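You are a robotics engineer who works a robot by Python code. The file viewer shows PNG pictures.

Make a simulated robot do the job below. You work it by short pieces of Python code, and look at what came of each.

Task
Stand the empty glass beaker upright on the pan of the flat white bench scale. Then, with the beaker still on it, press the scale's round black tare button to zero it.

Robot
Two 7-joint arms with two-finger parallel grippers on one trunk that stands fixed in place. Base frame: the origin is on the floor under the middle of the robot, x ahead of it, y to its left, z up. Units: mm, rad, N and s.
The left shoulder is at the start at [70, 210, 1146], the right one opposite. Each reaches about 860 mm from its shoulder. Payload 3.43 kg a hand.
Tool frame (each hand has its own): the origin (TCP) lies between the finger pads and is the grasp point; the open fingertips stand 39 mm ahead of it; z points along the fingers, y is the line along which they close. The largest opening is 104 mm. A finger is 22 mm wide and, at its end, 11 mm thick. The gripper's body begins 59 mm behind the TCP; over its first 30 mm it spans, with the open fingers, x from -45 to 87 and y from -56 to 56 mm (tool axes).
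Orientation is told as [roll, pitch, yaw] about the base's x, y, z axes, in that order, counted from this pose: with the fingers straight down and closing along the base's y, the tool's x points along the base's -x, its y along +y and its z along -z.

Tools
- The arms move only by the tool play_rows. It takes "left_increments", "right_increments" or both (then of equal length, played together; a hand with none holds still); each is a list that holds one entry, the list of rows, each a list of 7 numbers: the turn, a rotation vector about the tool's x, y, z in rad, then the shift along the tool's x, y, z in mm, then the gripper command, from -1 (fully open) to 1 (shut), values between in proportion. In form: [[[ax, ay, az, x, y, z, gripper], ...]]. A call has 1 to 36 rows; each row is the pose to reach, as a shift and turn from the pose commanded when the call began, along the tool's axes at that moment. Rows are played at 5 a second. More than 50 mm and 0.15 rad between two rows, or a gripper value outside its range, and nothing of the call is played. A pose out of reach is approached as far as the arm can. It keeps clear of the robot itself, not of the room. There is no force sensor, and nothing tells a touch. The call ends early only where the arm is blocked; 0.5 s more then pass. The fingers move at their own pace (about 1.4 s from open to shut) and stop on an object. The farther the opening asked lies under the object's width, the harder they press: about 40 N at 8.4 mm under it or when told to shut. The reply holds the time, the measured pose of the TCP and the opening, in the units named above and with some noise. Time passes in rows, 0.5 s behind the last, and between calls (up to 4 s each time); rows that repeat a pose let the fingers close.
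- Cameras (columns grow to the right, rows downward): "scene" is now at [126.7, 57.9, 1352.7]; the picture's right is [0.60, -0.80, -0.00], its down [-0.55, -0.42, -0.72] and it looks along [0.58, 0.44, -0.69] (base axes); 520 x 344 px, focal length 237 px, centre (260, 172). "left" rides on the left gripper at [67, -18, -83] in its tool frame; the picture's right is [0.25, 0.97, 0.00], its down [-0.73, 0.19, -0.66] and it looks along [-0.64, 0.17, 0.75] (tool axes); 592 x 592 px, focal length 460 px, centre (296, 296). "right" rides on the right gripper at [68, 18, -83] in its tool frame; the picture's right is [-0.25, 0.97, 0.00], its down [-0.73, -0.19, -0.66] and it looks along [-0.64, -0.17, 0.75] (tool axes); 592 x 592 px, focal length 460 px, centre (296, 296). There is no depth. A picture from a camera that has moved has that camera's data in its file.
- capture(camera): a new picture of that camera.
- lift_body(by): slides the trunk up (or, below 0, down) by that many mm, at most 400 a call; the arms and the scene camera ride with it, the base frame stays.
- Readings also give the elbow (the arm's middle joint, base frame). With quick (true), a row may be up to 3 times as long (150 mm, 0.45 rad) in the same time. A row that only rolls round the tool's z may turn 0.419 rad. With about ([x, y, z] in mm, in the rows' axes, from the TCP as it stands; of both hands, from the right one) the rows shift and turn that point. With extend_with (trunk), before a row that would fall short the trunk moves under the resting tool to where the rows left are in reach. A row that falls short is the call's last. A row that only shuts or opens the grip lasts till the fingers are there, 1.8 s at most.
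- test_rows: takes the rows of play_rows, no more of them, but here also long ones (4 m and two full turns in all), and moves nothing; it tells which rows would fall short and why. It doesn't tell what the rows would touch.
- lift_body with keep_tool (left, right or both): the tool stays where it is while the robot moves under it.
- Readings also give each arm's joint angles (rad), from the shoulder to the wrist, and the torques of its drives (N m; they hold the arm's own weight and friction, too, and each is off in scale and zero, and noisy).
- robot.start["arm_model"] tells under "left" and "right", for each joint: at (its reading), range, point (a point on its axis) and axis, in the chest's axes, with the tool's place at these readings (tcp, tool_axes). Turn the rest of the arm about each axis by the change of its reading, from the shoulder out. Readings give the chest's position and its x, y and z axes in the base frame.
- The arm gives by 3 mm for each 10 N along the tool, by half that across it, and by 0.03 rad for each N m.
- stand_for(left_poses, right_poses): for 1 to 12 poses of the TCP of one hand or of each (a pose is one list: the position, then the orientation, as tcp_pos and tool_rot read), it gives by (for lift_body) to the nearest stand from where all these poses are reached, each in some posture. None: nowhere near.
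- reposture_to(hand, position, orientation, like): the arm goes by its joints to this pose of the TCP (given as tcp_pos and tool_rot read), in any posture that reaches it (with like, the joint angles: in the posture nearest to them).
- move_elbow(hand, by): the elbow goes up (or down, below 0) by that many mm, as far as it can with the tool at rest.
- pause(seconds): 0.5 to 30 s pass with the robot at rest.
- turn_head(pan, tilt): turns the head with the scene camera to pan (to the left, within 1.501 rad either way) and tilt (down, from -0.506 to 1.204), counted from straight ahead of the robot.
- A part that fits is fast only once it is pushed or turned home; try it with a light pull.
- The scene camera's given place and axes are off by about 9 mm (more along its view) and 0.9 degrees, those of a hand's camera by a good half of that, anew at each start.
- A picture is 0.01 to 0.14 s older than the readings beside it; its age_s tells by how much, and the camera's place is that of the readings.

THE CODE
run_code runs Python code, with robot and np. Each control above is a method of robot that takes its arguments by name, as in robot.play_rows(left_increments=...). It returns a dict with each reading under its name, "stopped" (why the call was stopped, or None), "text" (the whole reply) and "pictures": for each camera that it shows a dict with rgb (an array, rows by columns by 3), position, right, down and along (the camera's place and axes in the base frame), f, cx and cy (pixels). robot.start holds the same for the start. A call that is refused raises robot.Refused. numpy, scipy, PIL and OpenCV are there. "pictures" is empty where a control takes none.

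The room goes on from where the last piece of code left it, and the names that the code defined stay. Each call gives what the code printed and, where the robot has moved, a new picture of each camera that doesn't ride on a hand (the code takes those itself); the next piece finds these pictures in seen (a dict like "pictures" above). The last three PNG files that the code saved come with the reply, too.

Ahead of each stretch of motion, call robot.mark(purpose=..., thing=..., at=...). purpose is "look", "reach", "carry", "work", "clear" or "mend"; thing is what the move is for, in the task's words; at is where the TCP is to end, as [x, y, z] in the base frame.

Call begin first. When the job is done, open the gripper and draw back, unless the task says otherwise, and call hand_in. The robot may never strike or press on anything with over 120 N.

Request:
begin()

```text
The code runs in /workdir/runs/start0.
time_s: 0.0
left_tcp_pos: [310.3, 449.0, 1144.0]
left_tool_rot: [-0.003, 0.002, 0.002]
left_grip_width: 103.7
left_joint angles: [0.152, 2.445, -0.019, 2.018, -1.262, 0.838, 2.077]
left_joint torques: [4.89, 11.72, 4.45, -3.79, 0.05, -0.03, -0.09]
left_elbow: [57.6, 436.5, 1419.5]
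right_tcp_pos: [445.2, 2.7, 1151.8]
right_tool_rot: [0.001, 0.002, 0.001]
right_grip_width: 104.0
right_joint angles: [2.384, 0.079, -1.778, 1.555, -1.461, 0.81, 3.007]
right_joint torques: [19.01, 3.53, 7.33, -6.17, 0.04, 0.15, -0.16]
right_elbow: [320.2, -209.5, 1400.8]
trunk travel left (down, up): [-641.0, 299.0]
chest position: [3.5, 2.4, 1146.5]
chest axes: [[1.0, 0.0004, -0.0027], [-0.0004, 1.0, -0.0018], [0.0027, 0.0018, 1.0]]
head pan, tilt: [0.649, 0.759]
at 0 s; pictures: scene
```

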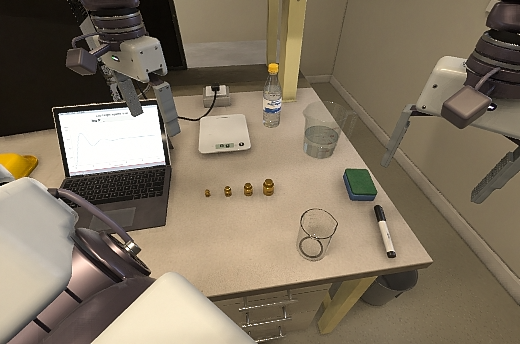

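```python
from PIL import Image
import json
print(robot.start.keys())
print({k:v for k,v in robot.start.items() if k not in('pictures','text')})
P={}
for c in ['scene','left','right']:
    r=robot.capture(camera=c)
    P[c]=r['pictures'][c]
    print(c,{k:v for k,v in P[c].items() if k!='rgb'})
Image.fromarray(P['scene']['rgb']).resize((1560,1032),Image.LANCZOS).save('s.png')
Image.fromarray(P['left']['rgb']).save('l.png')
Image.fromarray(P['right']['rgb']).save('r.png')
```

```text
dict_keys(['stopped', 'text', 'time_s', 'left_tcp_pos', 'left_tool_rot', 'left_grip_width', 'left_joint angles', 'left_joint torques', 'left_elbow', 'right_tcp_pos', 'right_tool_rot', 'right_grip_width', 'right_joint angles', 'right_joint torques', 'right_elbow', 'trunk travel left (down, up)', 'chest position', 'chest axes', 'head pan, tilt', 'pictures', 'arm_model'])
{'stopped': None, 'time_s': 0.0, 'left_tcp_pos': [310.3, 449.0, 1144.0], 'left_tool_rot': [-0.003, 0.002, 0.002], 'left_grip_width': 103.7, 'left_joint angles': [0.152, 2.445, -0.019, 2.018, -1.262, 0.838, 2.077], 'left_joint torques': [4.89, 11.72, 4.45, -3.79, 0.05, -0.03, -0.09], 'left_elbow': [57.6, 436.5, 1419.5], 'right_tcp_pos': [445.2, 2.7, 1151.8], 'right_tool_rot': [0.001, 0.002, 0.001], 'right_grip_width': 104.0, 'right_joint angles': [2.384, 0.079, -1.778, 1.555, -1.461, 0.81, 3.007], 'right_joint torques': [19.01, 3.53, 7.33, -6.17, 0.04, 0.15, -0.16], 'right_elbow': [320.2, -209.5, 1400.8], 'trunk travel left (down, up)': [-641.0, 299.0], 'chest position': [3.5, 2.4, 1146.5], 'chest axes': [[1.0, 0.0004, -0.0027], [-0.0004, 1.0, -0.0018], [0.0027, 0.0018, 1.0]], 'head pan, tilt': [0.649, 0.759], 'arm_model': {'left': {'at': [0.15219, 2.44521, -0.01937, 2.01812, -1.26152, 0.83758, 2.07781], 'range': [[-1.15192, 2.96706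], [-0.40143, 2.56563], [-2.56563, 2.56563], [0.03491, 2.51327], [-1.46608, 1.46608], [-2.00713, 2.00713], [-3.00197, 3.00197]], 'point': [[66.9, 136.8, 0.7], [66.9, 207.5, 0.8], [54.2, 275.7, 81.7], [54.8, 435.2, 274.7], [275.1, 394.0, 252.6], [302.6, 443.4, 202.2], [302.8, 443.5, 147.2]], 'axis': [[0.0, -1.0, -0.0018], [0.988, -0.0003, 0.1544], [0.1184, -0.64, -0.7592], [0.0799, 0.7682, -0.6352], [-0.3214, -0.5834, -0.7459], [-0.8745, 0.4851, -0.0026], [-0.0044, -0.0026, 1.0]], 'slides': [False, False, False, False, False, False, False], 'tcp': [303.5, 443.9, 2.7], 'tool_axes': [[-1.0, -0.0005, -0.0044], [-0.0005, 1.0, 0.0026], [0.0044, 0.0026, -1.0]]}, 'right': {'at': [2.38342, 0.07802, -1.77797, 1.55439, -1.46014, 0.80983, 3.00703], 'range': [[-1.15192, 2.96706], [-0.40143, 2.56563], [-2.56563, 2.56563], [0.03491, 2.51327], [-1.46608, 1.46608], [-2.00713, 2.00713], [-3.00197, 3.00197]], 'point': [[66.9, -140.9, 0.2], [66.9, -211.6, 0.0], [139.7, -220.0, 77.4], [315.7, -210.1, 255.2], [383.9, 4.4, 261.2], [438.5, -2.8, 209.2], [438.7, -2.6, 154.2]], 'axis': [[0.0, -1.0, -0.0018], [0.728, 0.0012, -0.6855], [0.6835, -0.0792, 0.7257], [-0.7015, 0.2038, 0.6829], [0.6801, -0.0952, 0.7269], [0.1344, 0.9909, 0.004], [0.0046, 0.0034, -1.0]], 'slides': [False, False, False, False, False, False, False], 'tcp': [439.4, -2.1, 9.7], 'tool_axes': [[-1.0, 0.0002, -0.0046], [0.0002, 1.0, 0.0034], [0.0046, 0.0034, -1.0]]}}}
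scene {'position': array([ 126.7,   57.9, 1352.7]), 'right': array([ 6.048e-01, -7.964e-01, -2.000e-04]), 'down': array([-0.5506, -0.4179, -0.7226]), 'along': array([ 0.5754,  0.4372, -0.6912]), 'f': 236.7, 'cx': 260.0, 'cy': 172.0, 'age_s': 0.085}
left {'position': array([ 242. ,  431.8, 1227.6]), 'right': array([-0.2535,  0.9674,  0.0012]), 'down': array([0.7307, 0.1907, 0.6556]), 'along': array([ 0.6339,  0.1671, -0.7551]), 'f': 459.6, 'cx': 296.0, 'cy': 296.0, 'age_s': 0.093}
right {'position': array([ 380.4,   19.3, 1236.6]), 'right': array([ 2.533e-01,  9.673e-01, -3.000e-04]), 'down': array([ 0.7298, -0.1909,  0.6565]), 'along': array([ 0.635 , -0.1666, -0.7543]), 'f': 459.6, 'cx': 296.0, 'cy': 296.0, 'age_s': 0.105}
at 0 s; pictures: s.png, l.png, r.png
```

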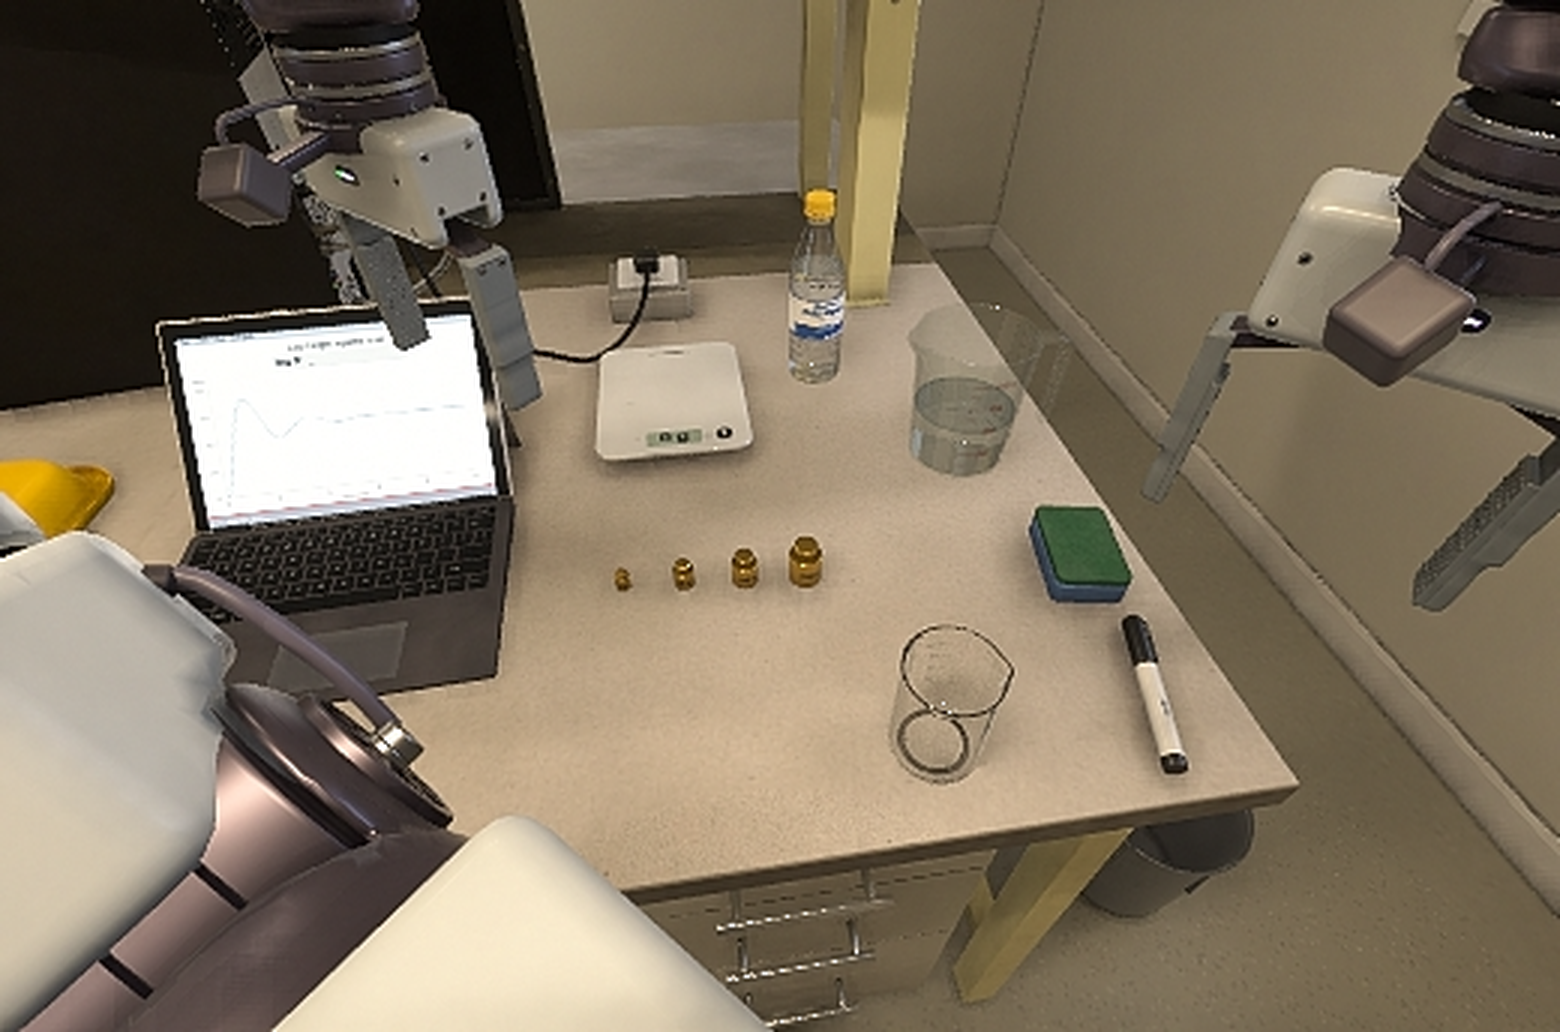

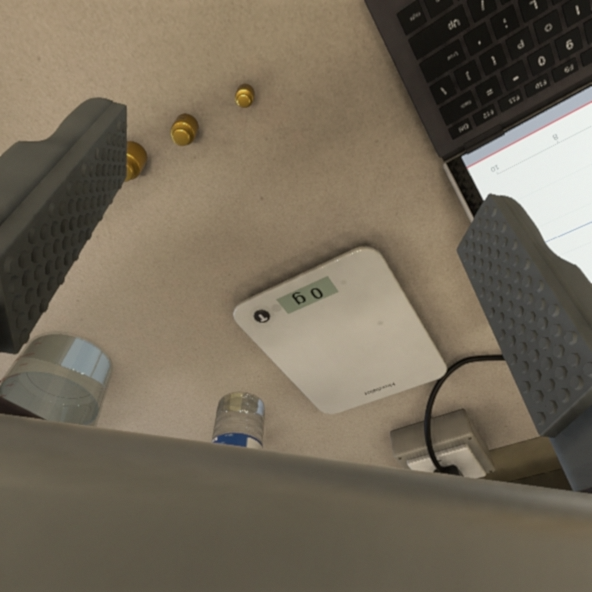

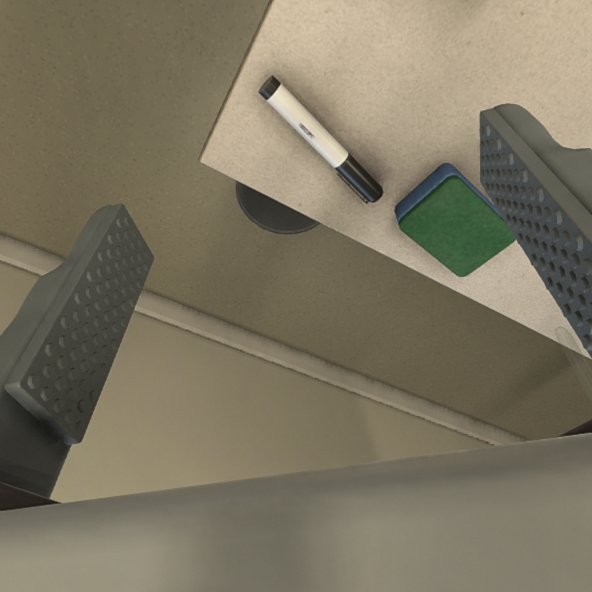

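```python
def ray(p,u,v):
    d=p['along']+p['right']*(u-p['cx'])/p['f']+p['down']*(v-p['cy'])/p['f']
    return np.array(p['position'],float),d/np.linalg.norm(d)
def tri(*obs):
    A=np.zeros((3,3));b=np.zeros(3)
    R=[ray(*o) for o in obs]
    for o,d in R:
        M=np.eye(3)-np.outer(d,d);A+=M;b+=M@o
    x=np.linalg.solve(A,b)
    return x.round(1),[round(float(np.linalg.norm(np.cross(x-o,d))),1) for o,d in R]
def onz(p,u,v,z):
    o,d=ray(p,u,v);return (o+d*(z-o[2])/d[2]).round(1)
def proj(p,X):
    q=np.array(X,float)-p['position'];z=q@p['along']
    return np.array([p['cx']+p['f']*(q@p['right'])/z,p['cy']+p['f']*(q@p['down'])/z])
def crop(p,box,s,name):
    im=Image.fromarray(p['rgb']).crop(box);im.resize((im.width*s,im.height*s),Image.BICUBIC).save(name)
S,L,R_=P['scene'],P['left'],P['right']
print('button',tri((S,724/3,432/3),(L,262,316)))
print('w small',tri((S,622/3,573/3),(L,244,99)))
print('w2',tri((S,683/3,564/3),(L,181,134)))
print('corner',tri((S,1298/3,785/3),(R_,201,160)))
print('marker end',tri((S,1175/3,764/3),(R_,269,86)))
print('marker cap',tri((S,1133/3,622/3),(R_,375,194)))
crop(S,(280,195,360,275),12,'a.png');crop(S,(185,100,265,165),12,'b.png');crop(L,(220,230,460,430),4,'c.png')
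```

```text
button (array([578.6, 481.8, 880.8]), [7.2, 7.2])
w small (array([366.6, 421.9, 883. ]), [8.1, 8.1])
w2 (array([402. , 381. , 889.5]), [8.6, 8.6])
corner (array([512.8, -89.6, 892.7]), [3.4, 3.4])
marker end (array([472.1, -19.6, 899.8]), [4.6, 4.6])
marker cap (array([575.4,  40.5, 899.2]), [5.6, 5.6])
at 0 s; pictures: a.png, b.png, c.png
```

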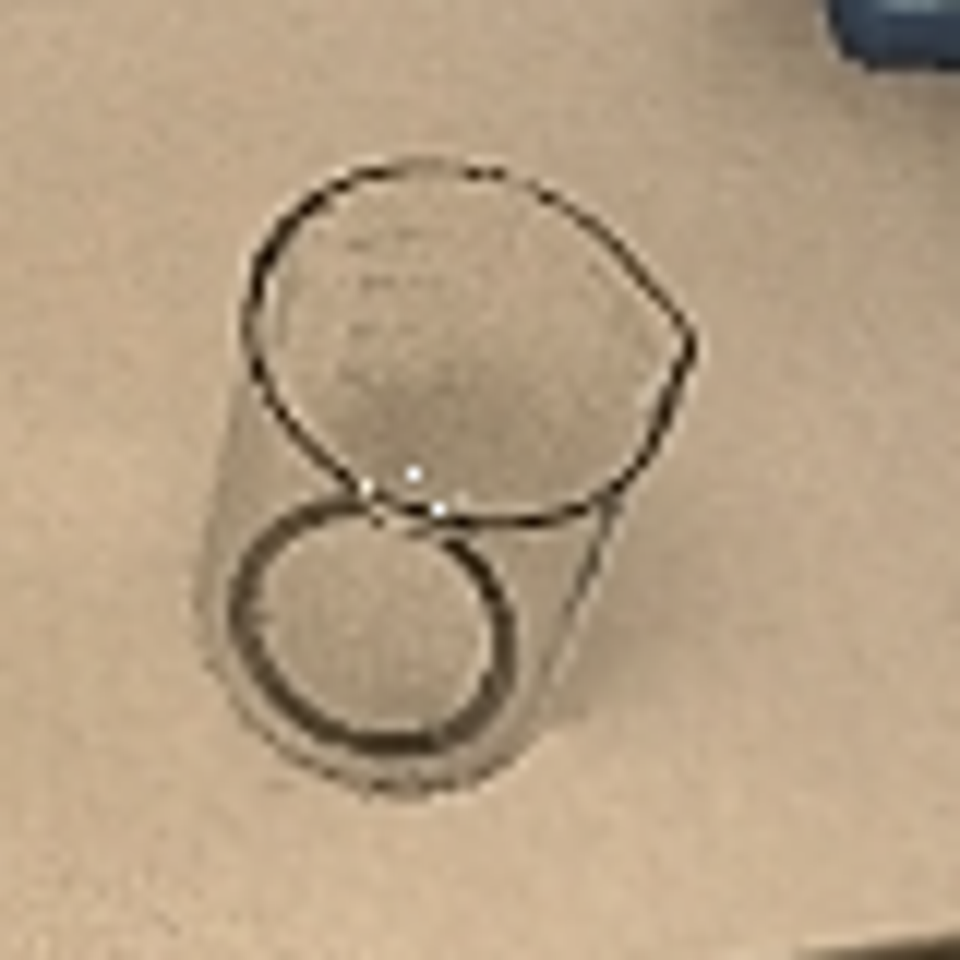

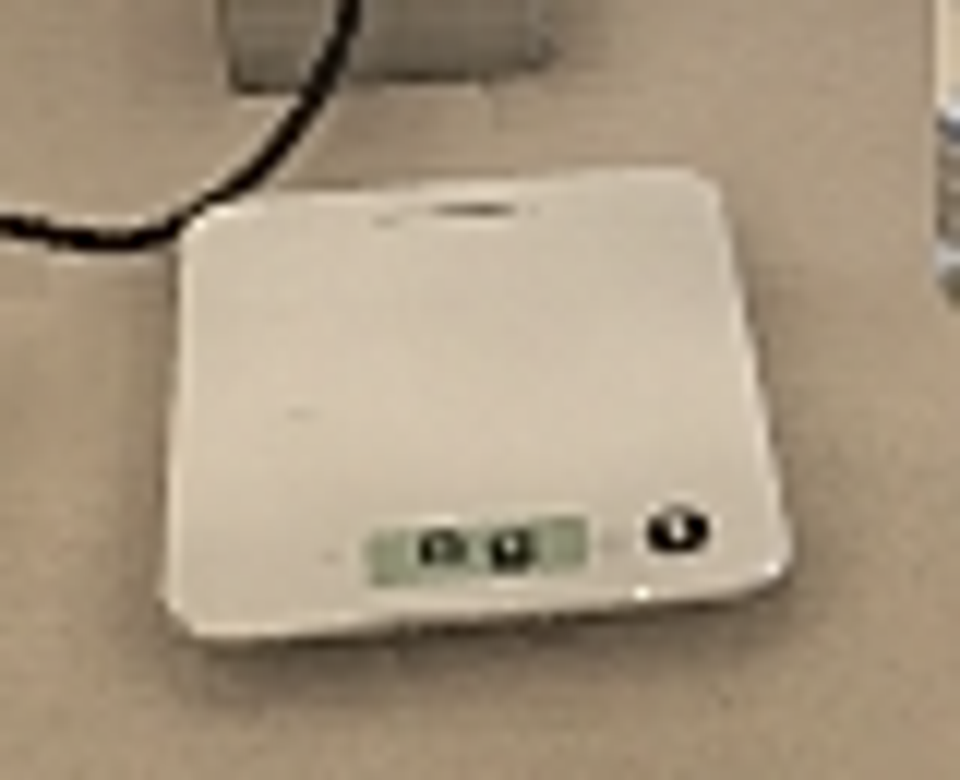

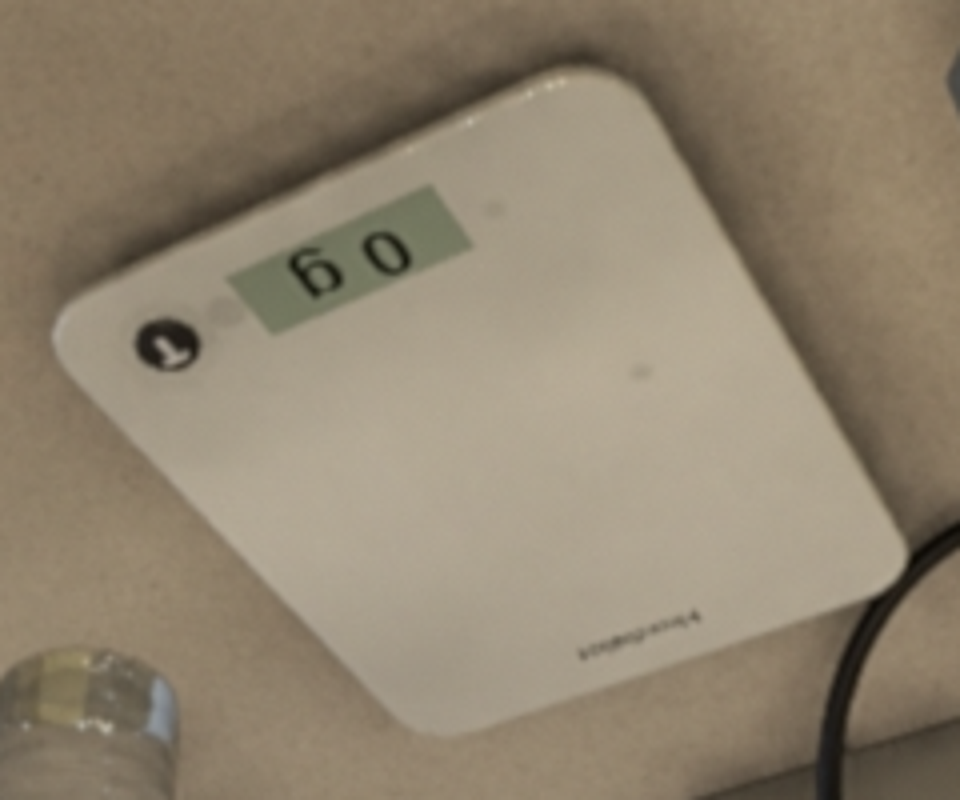

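```python
def avg(c,n=6):
    ps=[robot.capture(camera=c)['pictures'][c] for i in range(n)]
    p=dict(ps[0])
    p['rgb']=np.mean([q['rgb'] for q in ps],0).round().astype(np.uint8)
    for k in('position','right','down','along'): p[k]=np.mean([q[k] for q in ps],0)
    return p
S,L,R_=avg('scene'),avg('left'),avg('right')
from PIL import ImageDraw
def gcrop(p,box,s,name,step=10,pts=()):
    im=Image.fromarray(p['rgb']).crop(box);im=im.resize((im.width*s,im.height*s),Image.BICUBIC)
    d=ImageDraw.Draw(im)
    for u in range((box[0]//step+1)*step,box[2],step):
        d.line([((u-box[0])*s,0),((u-box[0])*s,8)],fill=(255,0,0));d.text(((u-box[0])*s+2,8),str(u),fill=(255,0,0))
    for v in range((box[1]//step+1)*step,box[3],step):
        d.line([(0,(v-box[1])*s),(8,(v-box[1])*s)],fill=(255,0,0));d.text((10,(v-box[1])*s-5),str(v),fill=(255,0,0))
    for u,v in pts:
        x,y=(u-box[0])*s,(v-box[1])*s
        d.ellipse([x-1.5,y-1.5,x+1.5,y+1.5],fill=(255,0,0))
    im.save(name)
gcrop(S,(120,75,300,215),7,'a.png');gcrop(S,(320,120,520,290),6,'b.png');gcrop(L,(100,60,520,480),3,'c.png',20)
for z in (870,880,890):
    print(z,onz(S,280+372/12,195+630/12,z),onz(S,280+440/12,195+340/12,z+95),onz(S,280+692/12,195+340/12,z+95))
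```

```text
870 [404.3 127.2 870. ] [401.4 129.2 965. ] [425.9  96.9 965. ]
880 [398.5 125.8 880. ] [394.3 127.3 975. ] [418.2  95.9 975. ]
890 [392.8 124.3 890. ] [387.2 125.5 985. ] [410.5  94.9 985. ]
at 0 s; pictures: a.png, b.png, c.png
```

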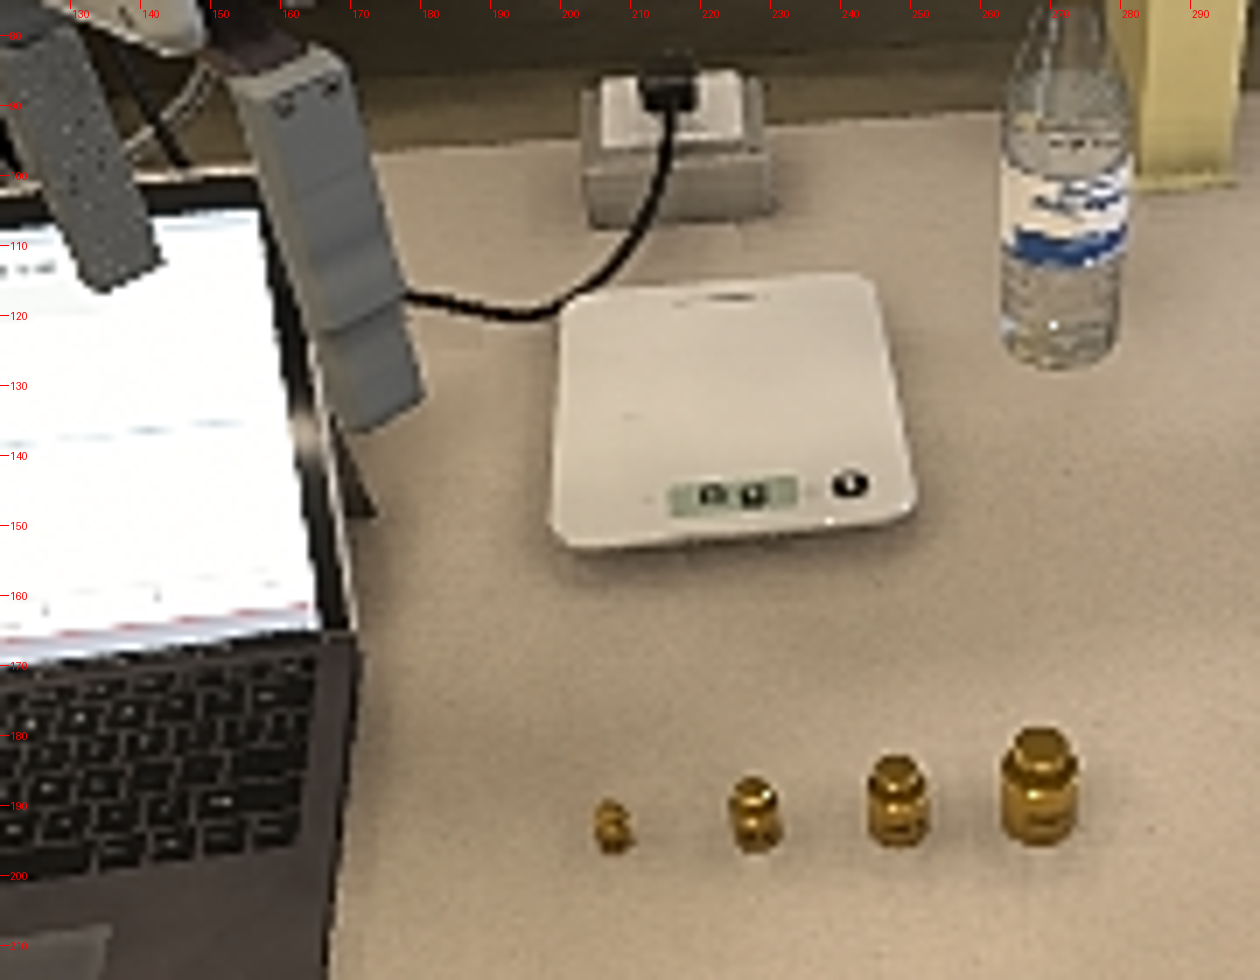

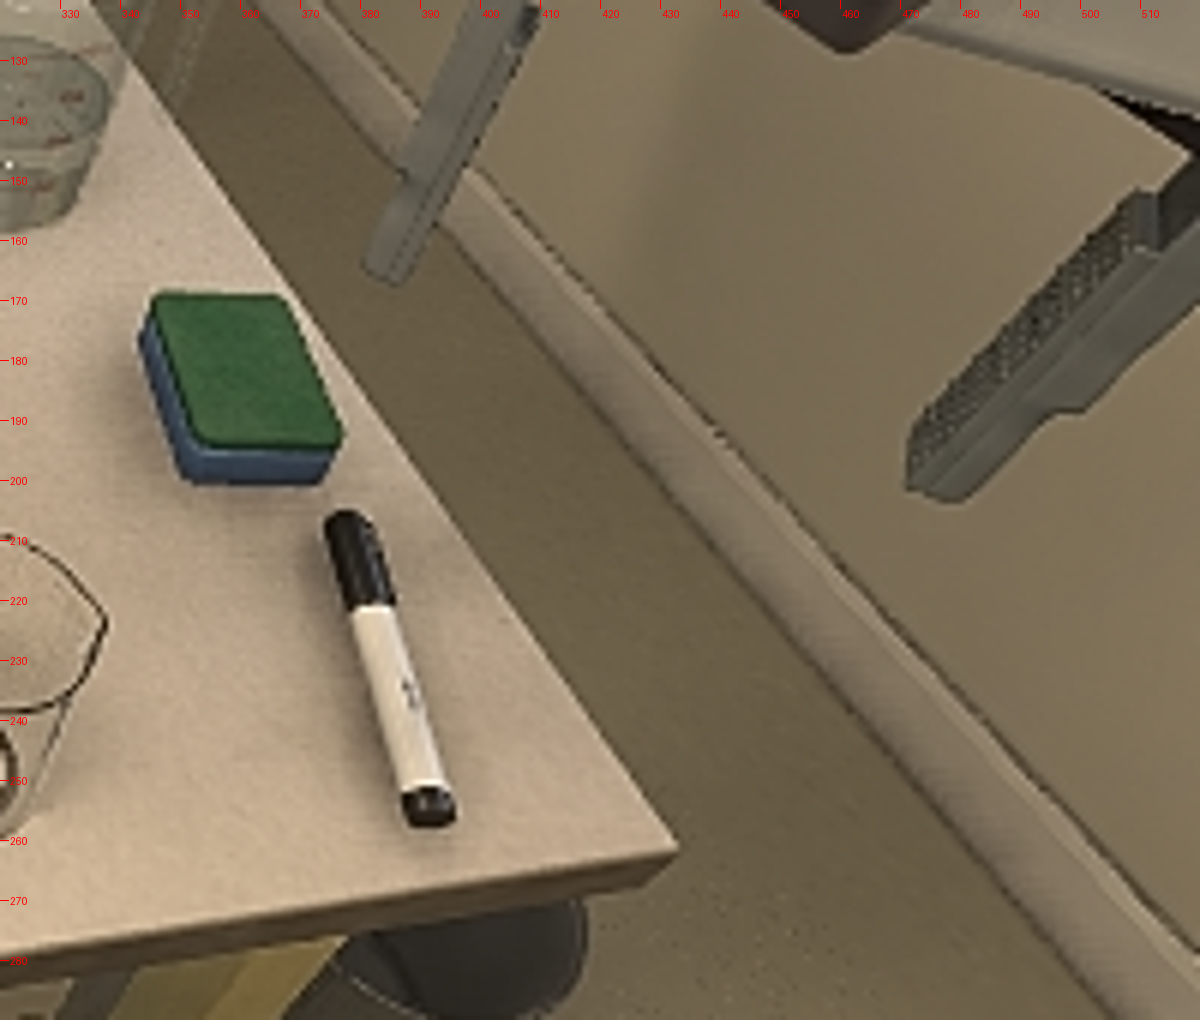

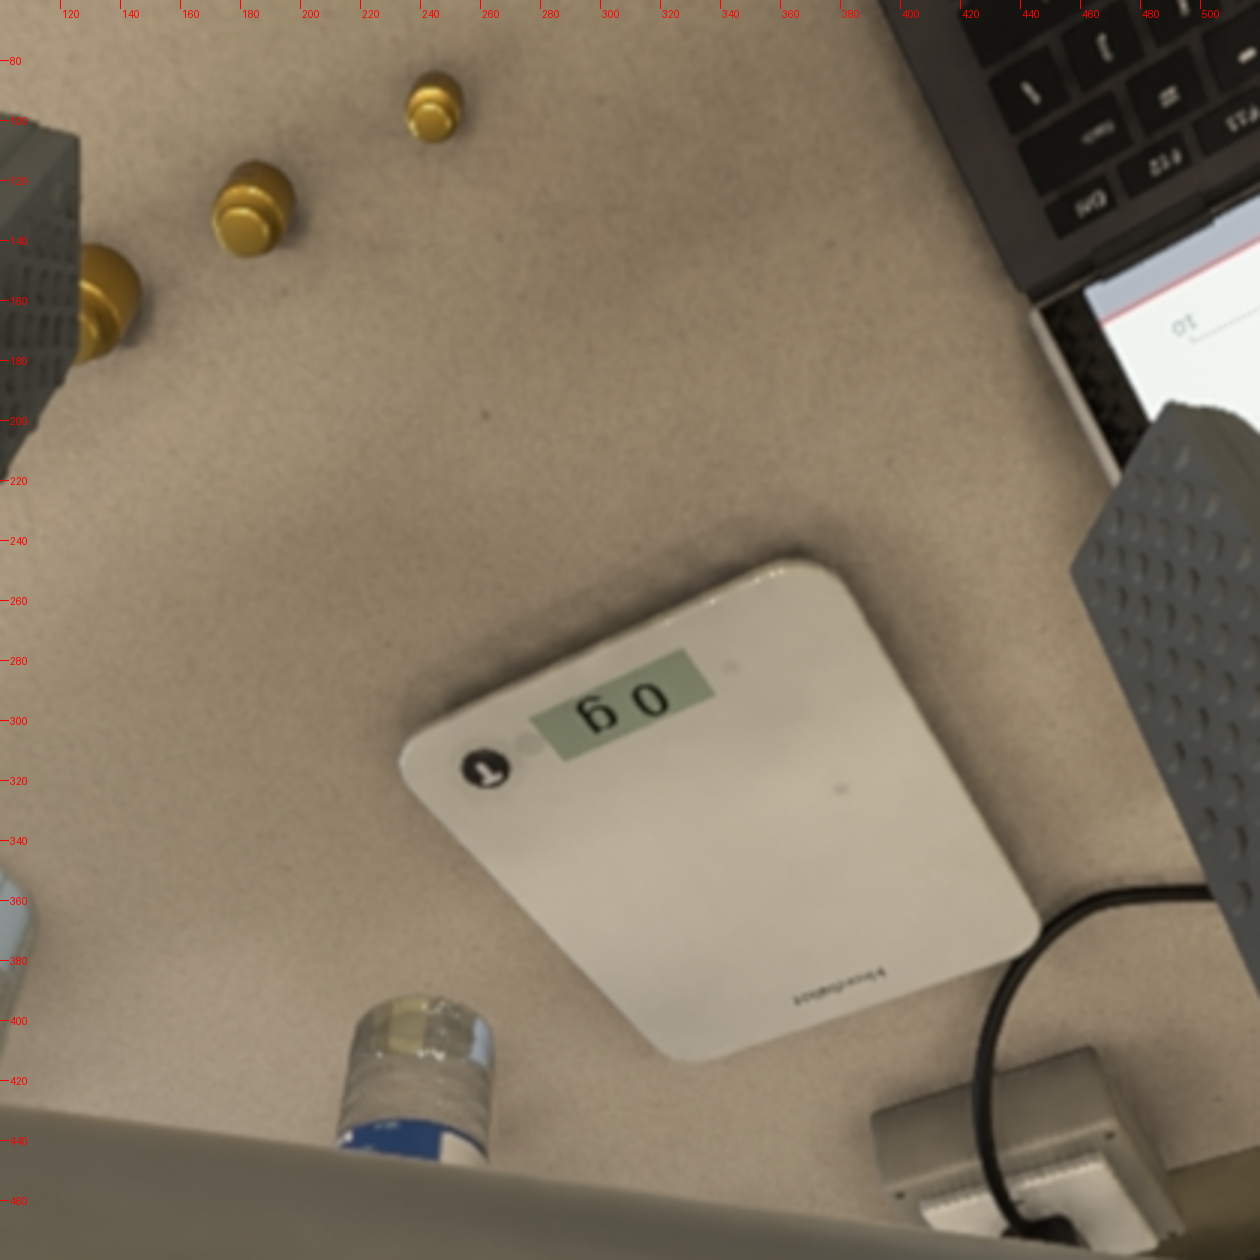

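```python
from scipy.spatial.transform import Rotation as Ro
from scipy.optimize import least_squares
R0=np.diag([-1.,1,-1])
def toolR(rpy): return Ro.from_euler('xyz',rpy).as_matrix()@R0
def torpy(R): return Ro.from_matrix(R@R0).as_euler('xyz')
st=robot.capture(camera='scene')
print(st['text'])
for h,p in(('left',L),('right',R_)):
    T=np.array(st[h+'_tcp_pos']);Rm=toolR(st[h+'_tool_rot'])
    print(h,'cam in tool',Rm.T@(p['position']-T),Rm.T@p['right'],Rm.T@p['down'],Rm.T@p['along'])
    for y in(52,-52):
        for x in(11,-11):
            X=T+Rm@np.array([x,y,39.])
            print(h,x,y,proj(p,X).round(1),proj(S,X).round(1),proj(S,T+Rm@np.array([x,y*63/52,39.])).round(1))
gcrop(L,(0,70,200,370),4,'a.png',20);gcrop(R_,(0,40,592,460),2,'b.png',20);gcrop(R_,(180,50,540,300),4,'c.png',20)
```

```text
taken
Traceback (most recent call last):
  File "code4", line 10, in <module>
    T=np.array(st[h+'_tcp_pos']);Rm=toolR(st[h+'_tool_rot'])
               ~~^^^^^^^^^^^^^^
KeyError: 'left_tcp_pos'
at 0 s; pictures: none, as the robot has not moved
```

```python
print(st.keys())
st=robot.start
for h,p in(('left',L),('right',R_)):
    T=np.array(st[h+'_tcp_pos']);Rm=toolR(st[h+'_tool_rot'])
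    print(h,'cam in tool',Rm.T@(p['position']-T),Rm.T@p['right'],Rm.T@p['down'],Rm.T@p['along'])
    for y in(52,-52):
        for x in(11,-11):
            X=T+Rm@np.array([x,y,39.])
            print(h,x,y,proj(p,X).round(1),proj(S,X).round(1),proj(S,T+Rm@np.array([x,y*63/52,39.])).round(1))
gcrop(L,(0,70,200,370),4,'a.png',20);gcrop(R_,(0,40,592,460),2,'b.png',20);gcrop(R_,(180,50,540,300),4,'c.png',20)
```

```text
dict_keys(['stopped', 'text', 'taken', 'pictures'])
left cam in tool [ 68.5013266  -17.31367802 -83.41159876] [ 0.25156659  0.96789862 -0.00360058] [-0.72976728  0.18726619 -0.6576256 ] [-0.63574186  0.16809261  0.75332914]
left 11 52 [466.8 212.3] [133.3 120.5] [130.2 118.7]
left -11 52 [434.8 267.7] [143.3 115.9] [140.1 114.2]
left 11 -52 [114.8 127.6] [166.4 139.3] [170.4 141.5]
left -11 -52 [114.7 198.7] [176.5 133.6] [180.4 135.7]
right cam in tool [ 64.95283792  16.74945361 -84.65355663] [-2.54267265e-01  9.67045941e-01  7.58511552e-04] [-0.72829428 -0.19097165 -0.6581492 ] [-0.63634041 -0.16798786  0.75286121]
right 11 52 [477.2 111.3] [390.7 175.7] [382.9 172.5]
right -11 52 [477.4 184.8] [394.9 167.5] [387.3 164.5]
right 11 -52 [121.8 200.2] [477.1 211.1] [487.8 215.5]
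right -11 -52 [154.6 257.1] [478.3 200.2] [488.6 204.2]
at 0 s; pictures: a.png, b.png, c.png
```

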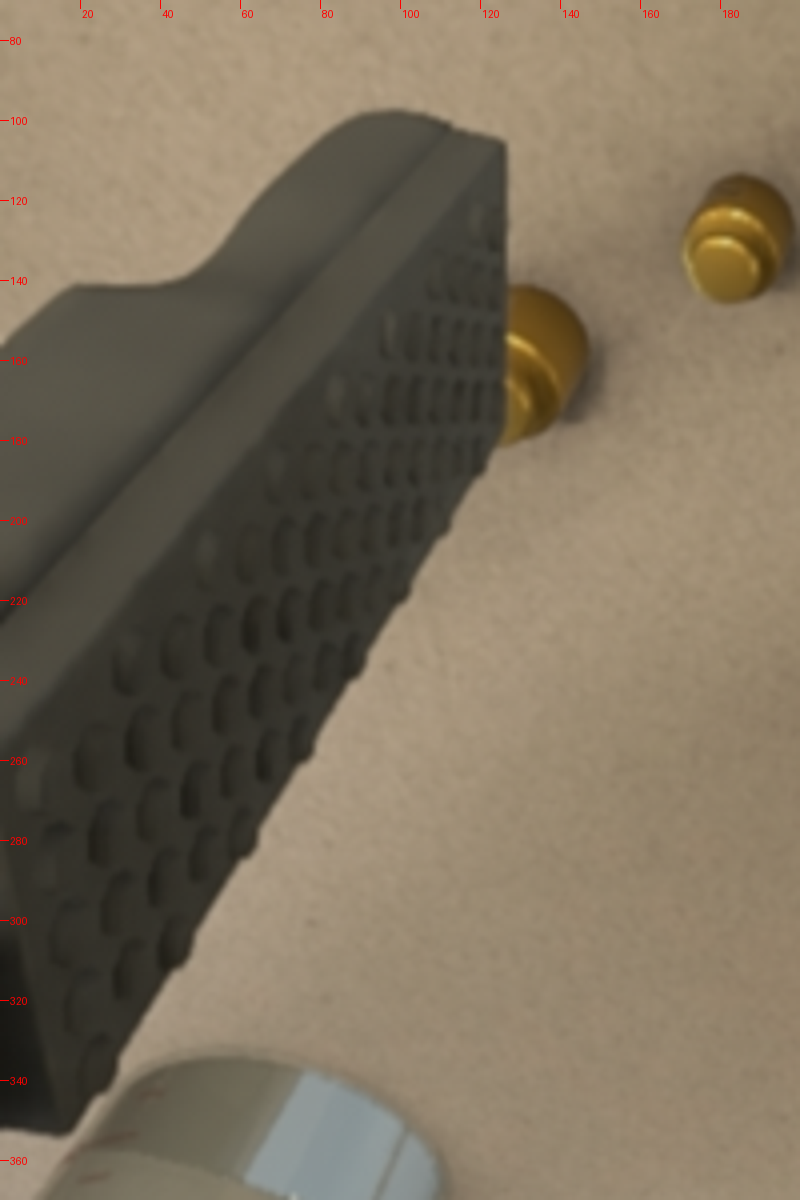

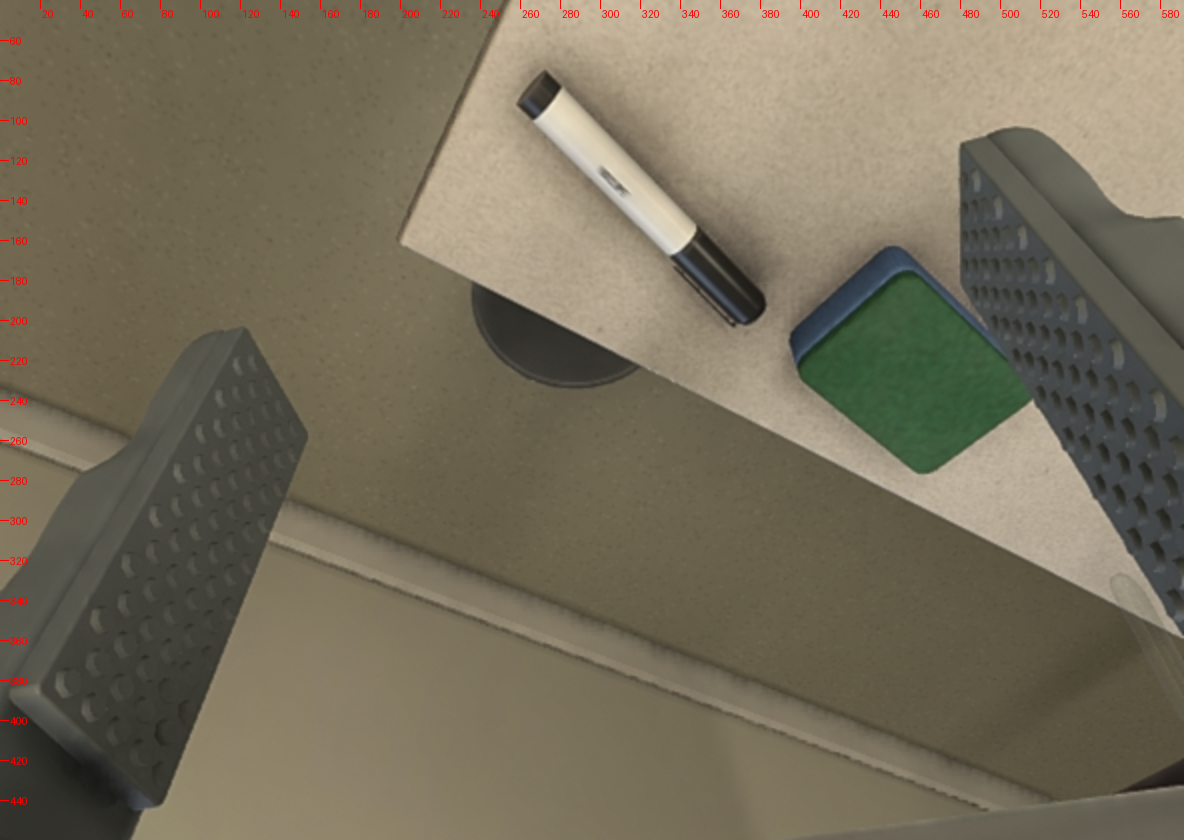

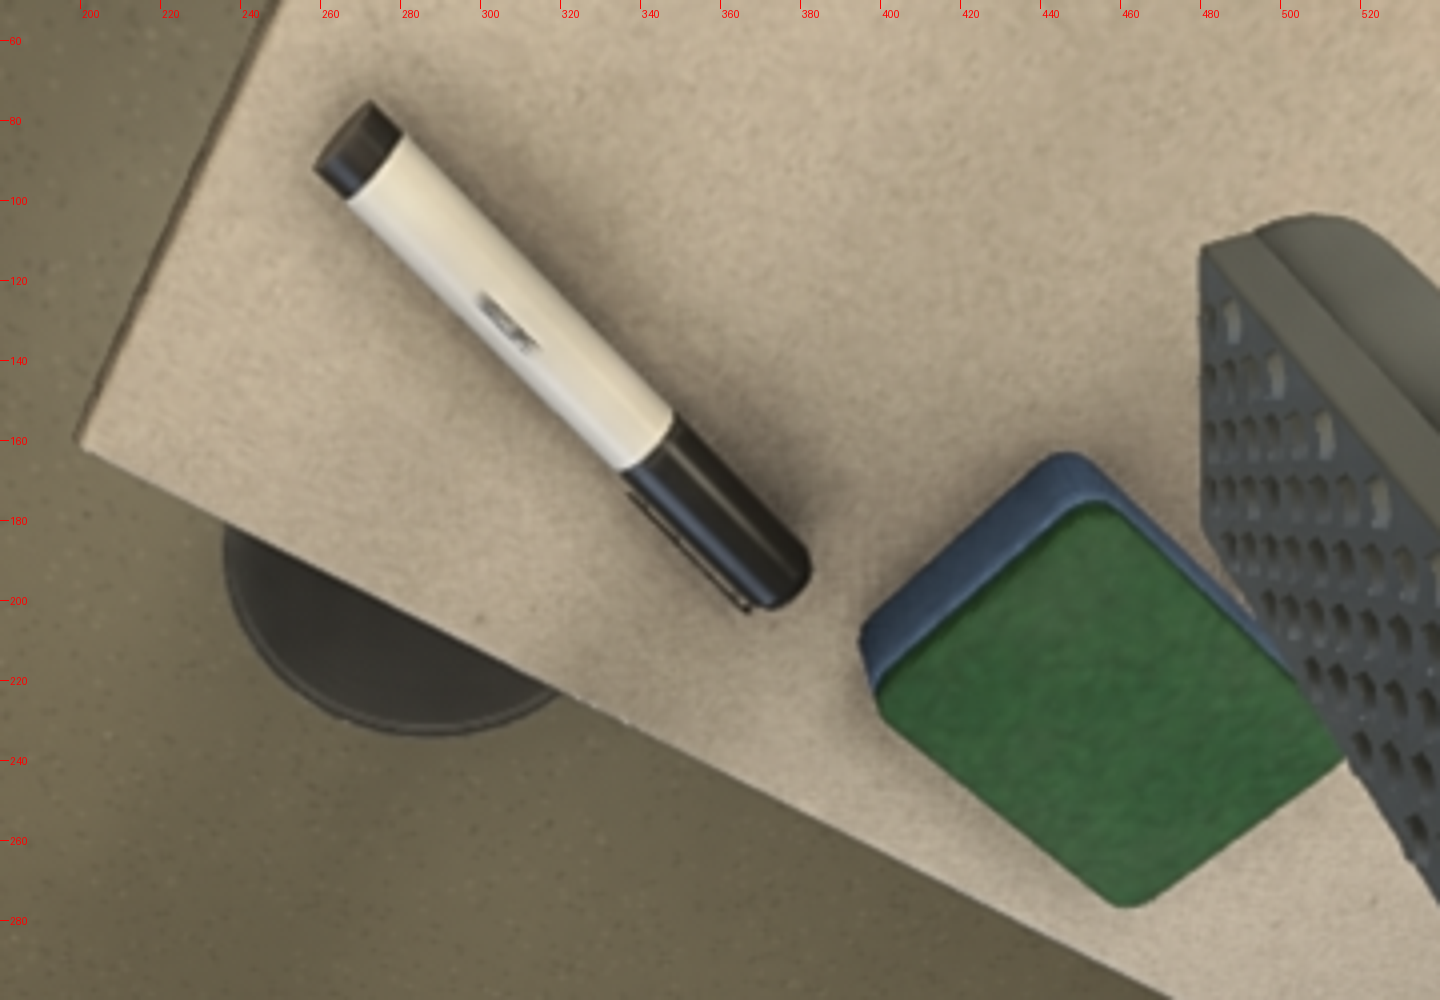

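```python
def corr(p,x):
    # x: shift (cam axes) + rotation (cam axes)
    A=np.column_stack([p['right'],p['down'],p['along']])
    U,_,Vt=np.linalg.svd(A);A=U@Vt
    q=dict(p);q['position']=p['position']+A@x[:3]
    B=A@Ro.from_rotvec(x[3:6]).as_matrix()
    q['right'],q['down'],q['along']=B.T
    return q
NOM={'left':(np.array([67,-18,-83.]),),'right':(np.array([68,18,-83.]),)}
views={'S':(S,'scene'),'L':(L,'left'),'R':(R_,'right')}
def toolpose_from_cam(p,h):
    A=np.column_stack([p['right'],p['down'],p['along']])
    return A
TP={h:(np.array(st[h+'_tcp_pos']),toolR(st[h+'_tool_rot'])) for h in('left','right')}
fing=[('L','left',(11,52,39),(490,194),2),('L','left',(-11,52,39),(457,250),2),('L','left',(11,-52,39),(126.5,105.5),2),('L','left',(-11,-52,39),(126,179),2),
('R','right',(11,52,39),(480,111.5),2),('R','right',(-11,52,39),(480.5,181),2),('R','right',(11,-52,39),(122,203),2),('R','right',(-11,-52,39),(154,258),2),
('S','left',(11,52,39),(134.5,117),1.2),('S','left',(-11,52,39),(143.5,112.5),1.2),('S','left',(11,-61,38),(171.5,136.8),1.5),('S','left',(-11,-61,38),(180.5,131.5),1.5),
('S','right',(11,-52,39),(471,201.5),1.2),('S','right',(11,52,39),(386,167.5),1.5)]
pts={'button':{'S':(241.4,144.1),'L':(262,316)},
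'd1':{'S':(215.4,144.2),'L':(338.5,291.3)},'d2':{'S':(233.6,142.8),'L':(288.3,314)},'d3':{'S':(234,147.6),'L':(276.3,299.2)},'d4':{'S':(215.7,149),'L':(328,275.6)},
'spot':{'S':(210,134.3),'L':(380,322.7)},'logo':{'S':(222.3,117.6),'L':(379.7,388.7)},
'w1':{'S':(207,190.6),'L':(244.2,101)},'w2':{'S':(227.5,187.9),'L':(181.5,137.3)},
'scr':{'S':(165.7,164.7),'L':(461.3,156.7)},'sock':{'S':(204.3,107.5),'L':(464,408.3)},'sock2':{'S':(229.8,105.8),'L':(390,430.5)},
'corner':{'S':(433,261.2),'R':(200,161.3)},'mlogo':{'S':(388.3,234.9),'R':(307,130.3)},
'sp1':{'S':(354,193.7),'R':(454.5,176)},'sp2':{'S':(376.3,193.5),'R':(400,226)},'sp3':{'S':(366.8,169.3),'R':(461.5,276.3)}}
ontable=['corner','sock','sock2']
flat=['d1','d2','d3','d4','spot','logo']
def bundle():
    names=list(pts)
    X0=[tri(*[(views[v][0],*uv) for v,uv in pts[n].items()])[0] for n in names]
    x0=np.concatenate([np.zeros(18),np.zeros(6),[880,890],np.ravel(X0)])
    ci={'scene':0,'left':6,'right':12}
    def f(x):
        C={v:corr(p,x[ci[c]:ci[c]+6]) for v,(p,c) in views.items()}
        r=[x[0:3]/[5,5,8],x[3:6]/0.011,x[6:9]/4,x[9:12]/0.008,x[12:15]/4,x[15:18]/0.008,x[18:24]/1.0]
        for v,h,t,uv,s in fing:
            T,Rm=TP[h];T=T+(x[18:21] if h=='left' else x[21:24])
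            r.append((proj(C[v],T+Rm@np.array(t))-uv)/s)
        X=dict(zip(names,x[26:].reshape(-1,3)))
        for n in names:
            for v,uv in pts[n].items(): r.append((proj(C[v],X[n])-uv)/(0.6 if v[0]=='S' else 1.0))
        r.append([(X[n][2]-x[24])/1.0 for n in ontable]);r.append([(X[n][2]-x[25])/0.3 for n in flat])
        return np.concatenate(r)
    s=least_squares(f,x0,x_scale='jac')
    cov=np.linalg.inv(s.jac.T@s.jac);sd=np.sqrt(np.diag(cov))
    print('cost',2*s.cost,len(s.fun)-len(x0));print(s.x[:18].reshape(3,6).round(3),s.x[18:26].round(1),sd[24:26].round(1))
    for i,n in enumerate(names):print(n,s.x[26+3*i:29+3*i].round(1),sd[26+3*i:29+3*i].round(1))
    print(s.fun[24:].round(1))
    return {c:s.x[i:i+6] for c,i in ci.items()},s.x[24],s.x[25]
CX,zt,zs=bundle()
```

```text
cost 20.02707709296203 52
[[-9.580e-01  6.600e+00 -7.822e+00 -6.000e-03  3.000e-03  7.000e-03]
 [-4.711e+00  4.237e+00  4.566e+00 -1.000e-03 -3.000e-03  3.000e-03]
 [-8.000e-03 -2.900e-01  8.140e-01 -1.000e-03 -2.000e-03  5.000e-03]] [-2.000e-01  0.000e+00 -0.000e+00 -0.000e+00  3.000e-01  2.000e-01
  8.586e+02  8.747e+02] [5.7 3.6]
button [581.4 477.7 875.4] [4.5 2.8 4.6]
d1 [529.4 545.7 874.7] [3.3 3.1 3.6]
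d2 [572.3 504.  874.7] [3.7 2.9 3.6]
d3 [554.9 487.1 874.7] [3.5 2.7 3.6]
d4 [512.7 529.2 874.7] [3.1 2.9 3.6]
spot [560.2 602.2 874.7] [3.8 3.7 3.6]
logo [666.6 643.4 874.7] [5.1 4.5 3.6]
w1 [369.6 420.6 875.3] [2.  1.8 3.6]
w2 [406.2 378.9 881. ] [2.2 1.8 3.4]
scr [369.7 598.2 872.9] [2.6 3.9 5.4]
sock [697.7 779.  858.6] [7.8 7.8 5.8]
sock2 [772.2 702.4 858.7] [8.8 6.6 5.7]
corner [ 527.2 -105.5  858.6] [3.5 3.  5.7]
mlogo [516.   -7.4 881.8] [3.7 1.8 6.2]
sp1 [579.4  99.4 891.2] [5.5 1.9 7.1]
sp2 [621.1  52.5 883.6] [7.5 1.8 8.8]
sp3 [688.9 102.6 890.2] [11.   2.6 10.4]
[ 0.1 -0.4 -0.9  1.1  0.3 -0.8  0.1  0.5 -0.1 -0.8 -0.2  1.5 -0.1 -0.8
  0.5  0.2 -0.2  0.3  0.4  0.2 -0.8 -0.1 -0.2 -0.3 -0.2  0.   0.9  0.7
 -0.   0.1 -0.   0.   0.2  0.6  0.1  0.2 -0.  -0.  -0.  -0.  -0.  -0.6
 -0.1 -0.2 -0.3 -0.1 -0.2  0.1  0.1 -0.   0.  -0.   0.3 -0.1  0.1 -0.2
 -0.1  0.1 -0.   0.  -0.   0.1 -0.   0.  -0.   0.  -0.   0.   0.   0.
  0.  -0.   0.2 -0.   0.1 -0.1 -0.1 -0.2 -0.2 -0.   0.1  0.1  0.1 -0.
 -0.4 -0.6 -0.4 -0.1  0.2  0.3  0.2  0.   0.2  0.3  0.2  0.1 -0.   0.
  0.   0.  -0.  -0.  -0.   0.   0. ]
at 0 s; pictures: none, as the robot has not moved
```

```python
Sc,Lc,Rc=corr(S,CX['scene']),corr(L,CX['left']),corr(R_,CX['right'])
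def c12(l): return [(280+a/12,195+b/12) for a,b in l]
rim=c12([(430,165),(350,185),(290,232),(255,290),(248,340),(270,400),(320,460),(400,510),(480,524),(560,518),(500,177),(560,203)])
ring=c12([(240,615),(265,545),(330,508),(460,548),(503,620),(495,690),(450,735),(390,745),(310,725),(258,675)])
def circ(P3):
    A=np.c_[2*P3[:,:2],np.ones(len(P3))];s=np.linalg.lstsq(A,(P3[:,:2]**2).sum(1),rcond=None)[0]
    r=np.sqrt(s[2]+s[0]**2+s[1]**2);return s[:2].round(1),round(r,1),(np.linalg.norm(P3[:,:2]-s[:2],axis=1)-r).std().round(2)
print('ring',circ(np.array([onz(Sc,*q,zt+2) for q in ring])))
for h in(80,90,95,100,110):
    print(h,circ(np.array([onz(Sc,*q,zt+h) for q in rim])),onz(Sc,280+692/12,195+340/12,zt+h))
for n,uv in dict(fl=(228,313),fr=(371,239),br=(451,373),bl=(325,417)).items(): print(n,onz(Lc,*uv,zs))
print('button',onz(Lc,262,316,zs+1),onz(Lc,253.7,316,zs+1),onz(Lc,270.3,316,zs+1))
for n,uv in dict(bottle=(271.5,122),jug=(319,149),w4=(268.5,191),w3=(248.5,192.5),lap=(165.5,226),lap2=(171,167)).items(): print(n,onz(Sc,*uv,zt))
```

```text
ring (array([398.5, 120.8]), np.float64(24.6), np.float64(0.27))
80 (array([410.5, 122.6]), np.float64(36.1), np.float64(0.61)) [433.7  91.  938.6]
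90 (array([403.5, 120.9]), np.float64(35.2), np.float64(0.6)) [426.1  90.1 948.6]
95 (array([400., 120.]), np.float64(34.8), np.float64(0.6)) [422.3  89.6 953.6]
100 (array([396.4, 119.2]), np.float64(34.4), np.float64(0.6)) [418.5  89.1 958.6]
110 (array([389.4, 117.5]), np.float64(33.5), np.float64(0.58)) [410.9  88.2 968.6]
fl [586.6 442.4 874.7]
fr [461.7 555.  874.7]
br [617.7 714.6 874.7]
bl [741.2 595.4 874.7]
button [581.1 477.7 875.7] [583.2 469.2 875.7] [578.9 486.2 875.7]
bottle [773.3 489.3 858.6]
jug [731.5 267.6 858.6]
w4 [479.4 295.3 858.6]
w3 [442.  336.4 858.6]
lap [237.5 431.1 858.6]
lap2 [380.4 592.6 858.6]
at 0 s; pictures: none, as the robot has not moved
```

```python
def pose(az,tilt,roll=0):
    return Ro.from_euler('z',az,degrees=True).as_matrix()@Ro.from_euler('y',-tilt,degrees=True).as_matrix()@Ro.from_euler('x',roll,degrees=True).as_matrix()@R0
cmd=[np.array([310.3,449.0,1144.0]),toolR([0,0,0])]
def row(T,Rm,g,base=None):
    T0,Rb=base or cmd
    return [*Ro.from_matrix(Rb.T@Rm).as_rotvec().tolist(),*(Rb.T@(np.array(T,float)-T0)).tolist(),float(g)]
print(pose(0,20).round(2))
for tilt in(0,15,25,35):
    Ra,Rb=pose(-25,tilt),pose(35,tilt)
    rows=[row([399,120,925]-Ra[:,2]*100,Ra,-1),row([399,120,925],Ra,-1),row([399,120,1000],Ra,-1),row([612,587,1000],Rb,-1),row([612,587,941],Rb,-1),row([581,478,915],Rb,-1)]
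    r=robot.test_rows(left_increments=[rows]);print(tilt,r['text'])
print(r.keys())
```

```text
[[-0.94  0.    0.34]
 [ 0.    1.    0.  ]
 [-0.34  0.   -0.94]]
0 left hand would fall short: row 1, 2, 3, 4, 5, 6 (row 1: joint 2, 5 at its end (1 is at the shoulder); short by 36.0 mm and 0.035 rad; another posture of the arm reaches the last pose; with extend_with the robot looks for a place from which the rows are in reach)
15 left hand would fall short: row 1, 2, 3 (row 1: joint 2, 4, 7 at its end (1 is at the shoulder); short by 36.0 mm and 0.052 rad; another posture of the arm reaches the last pose; with extend_with the robot looks for a place from which the rows are in reach)
25 left hand would fall short: row 1, 2, 3, 4 (row 1: joint 2, 4 at its end (1 is at the shoulder); short by 156.0 mm and 0.279 rad; another posture of the arm reaches the last pose; with extend_with the robot looks for a place from which the rows are in reach)
35 left hand would fall short: row 1, 2, 3, 4 (row 1: joint 2, 4 at its end (1 is at the shoulder); short by 181.0 mm and 0.401 rad; another posture of the arm reaches the last pose; with extend_with the robot looks for a place from which the rows are in reach)
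dict_keys(['stopped', 'text', 'left hand would fall short', 'pictures'])
at 0 s; pictures: scene
```

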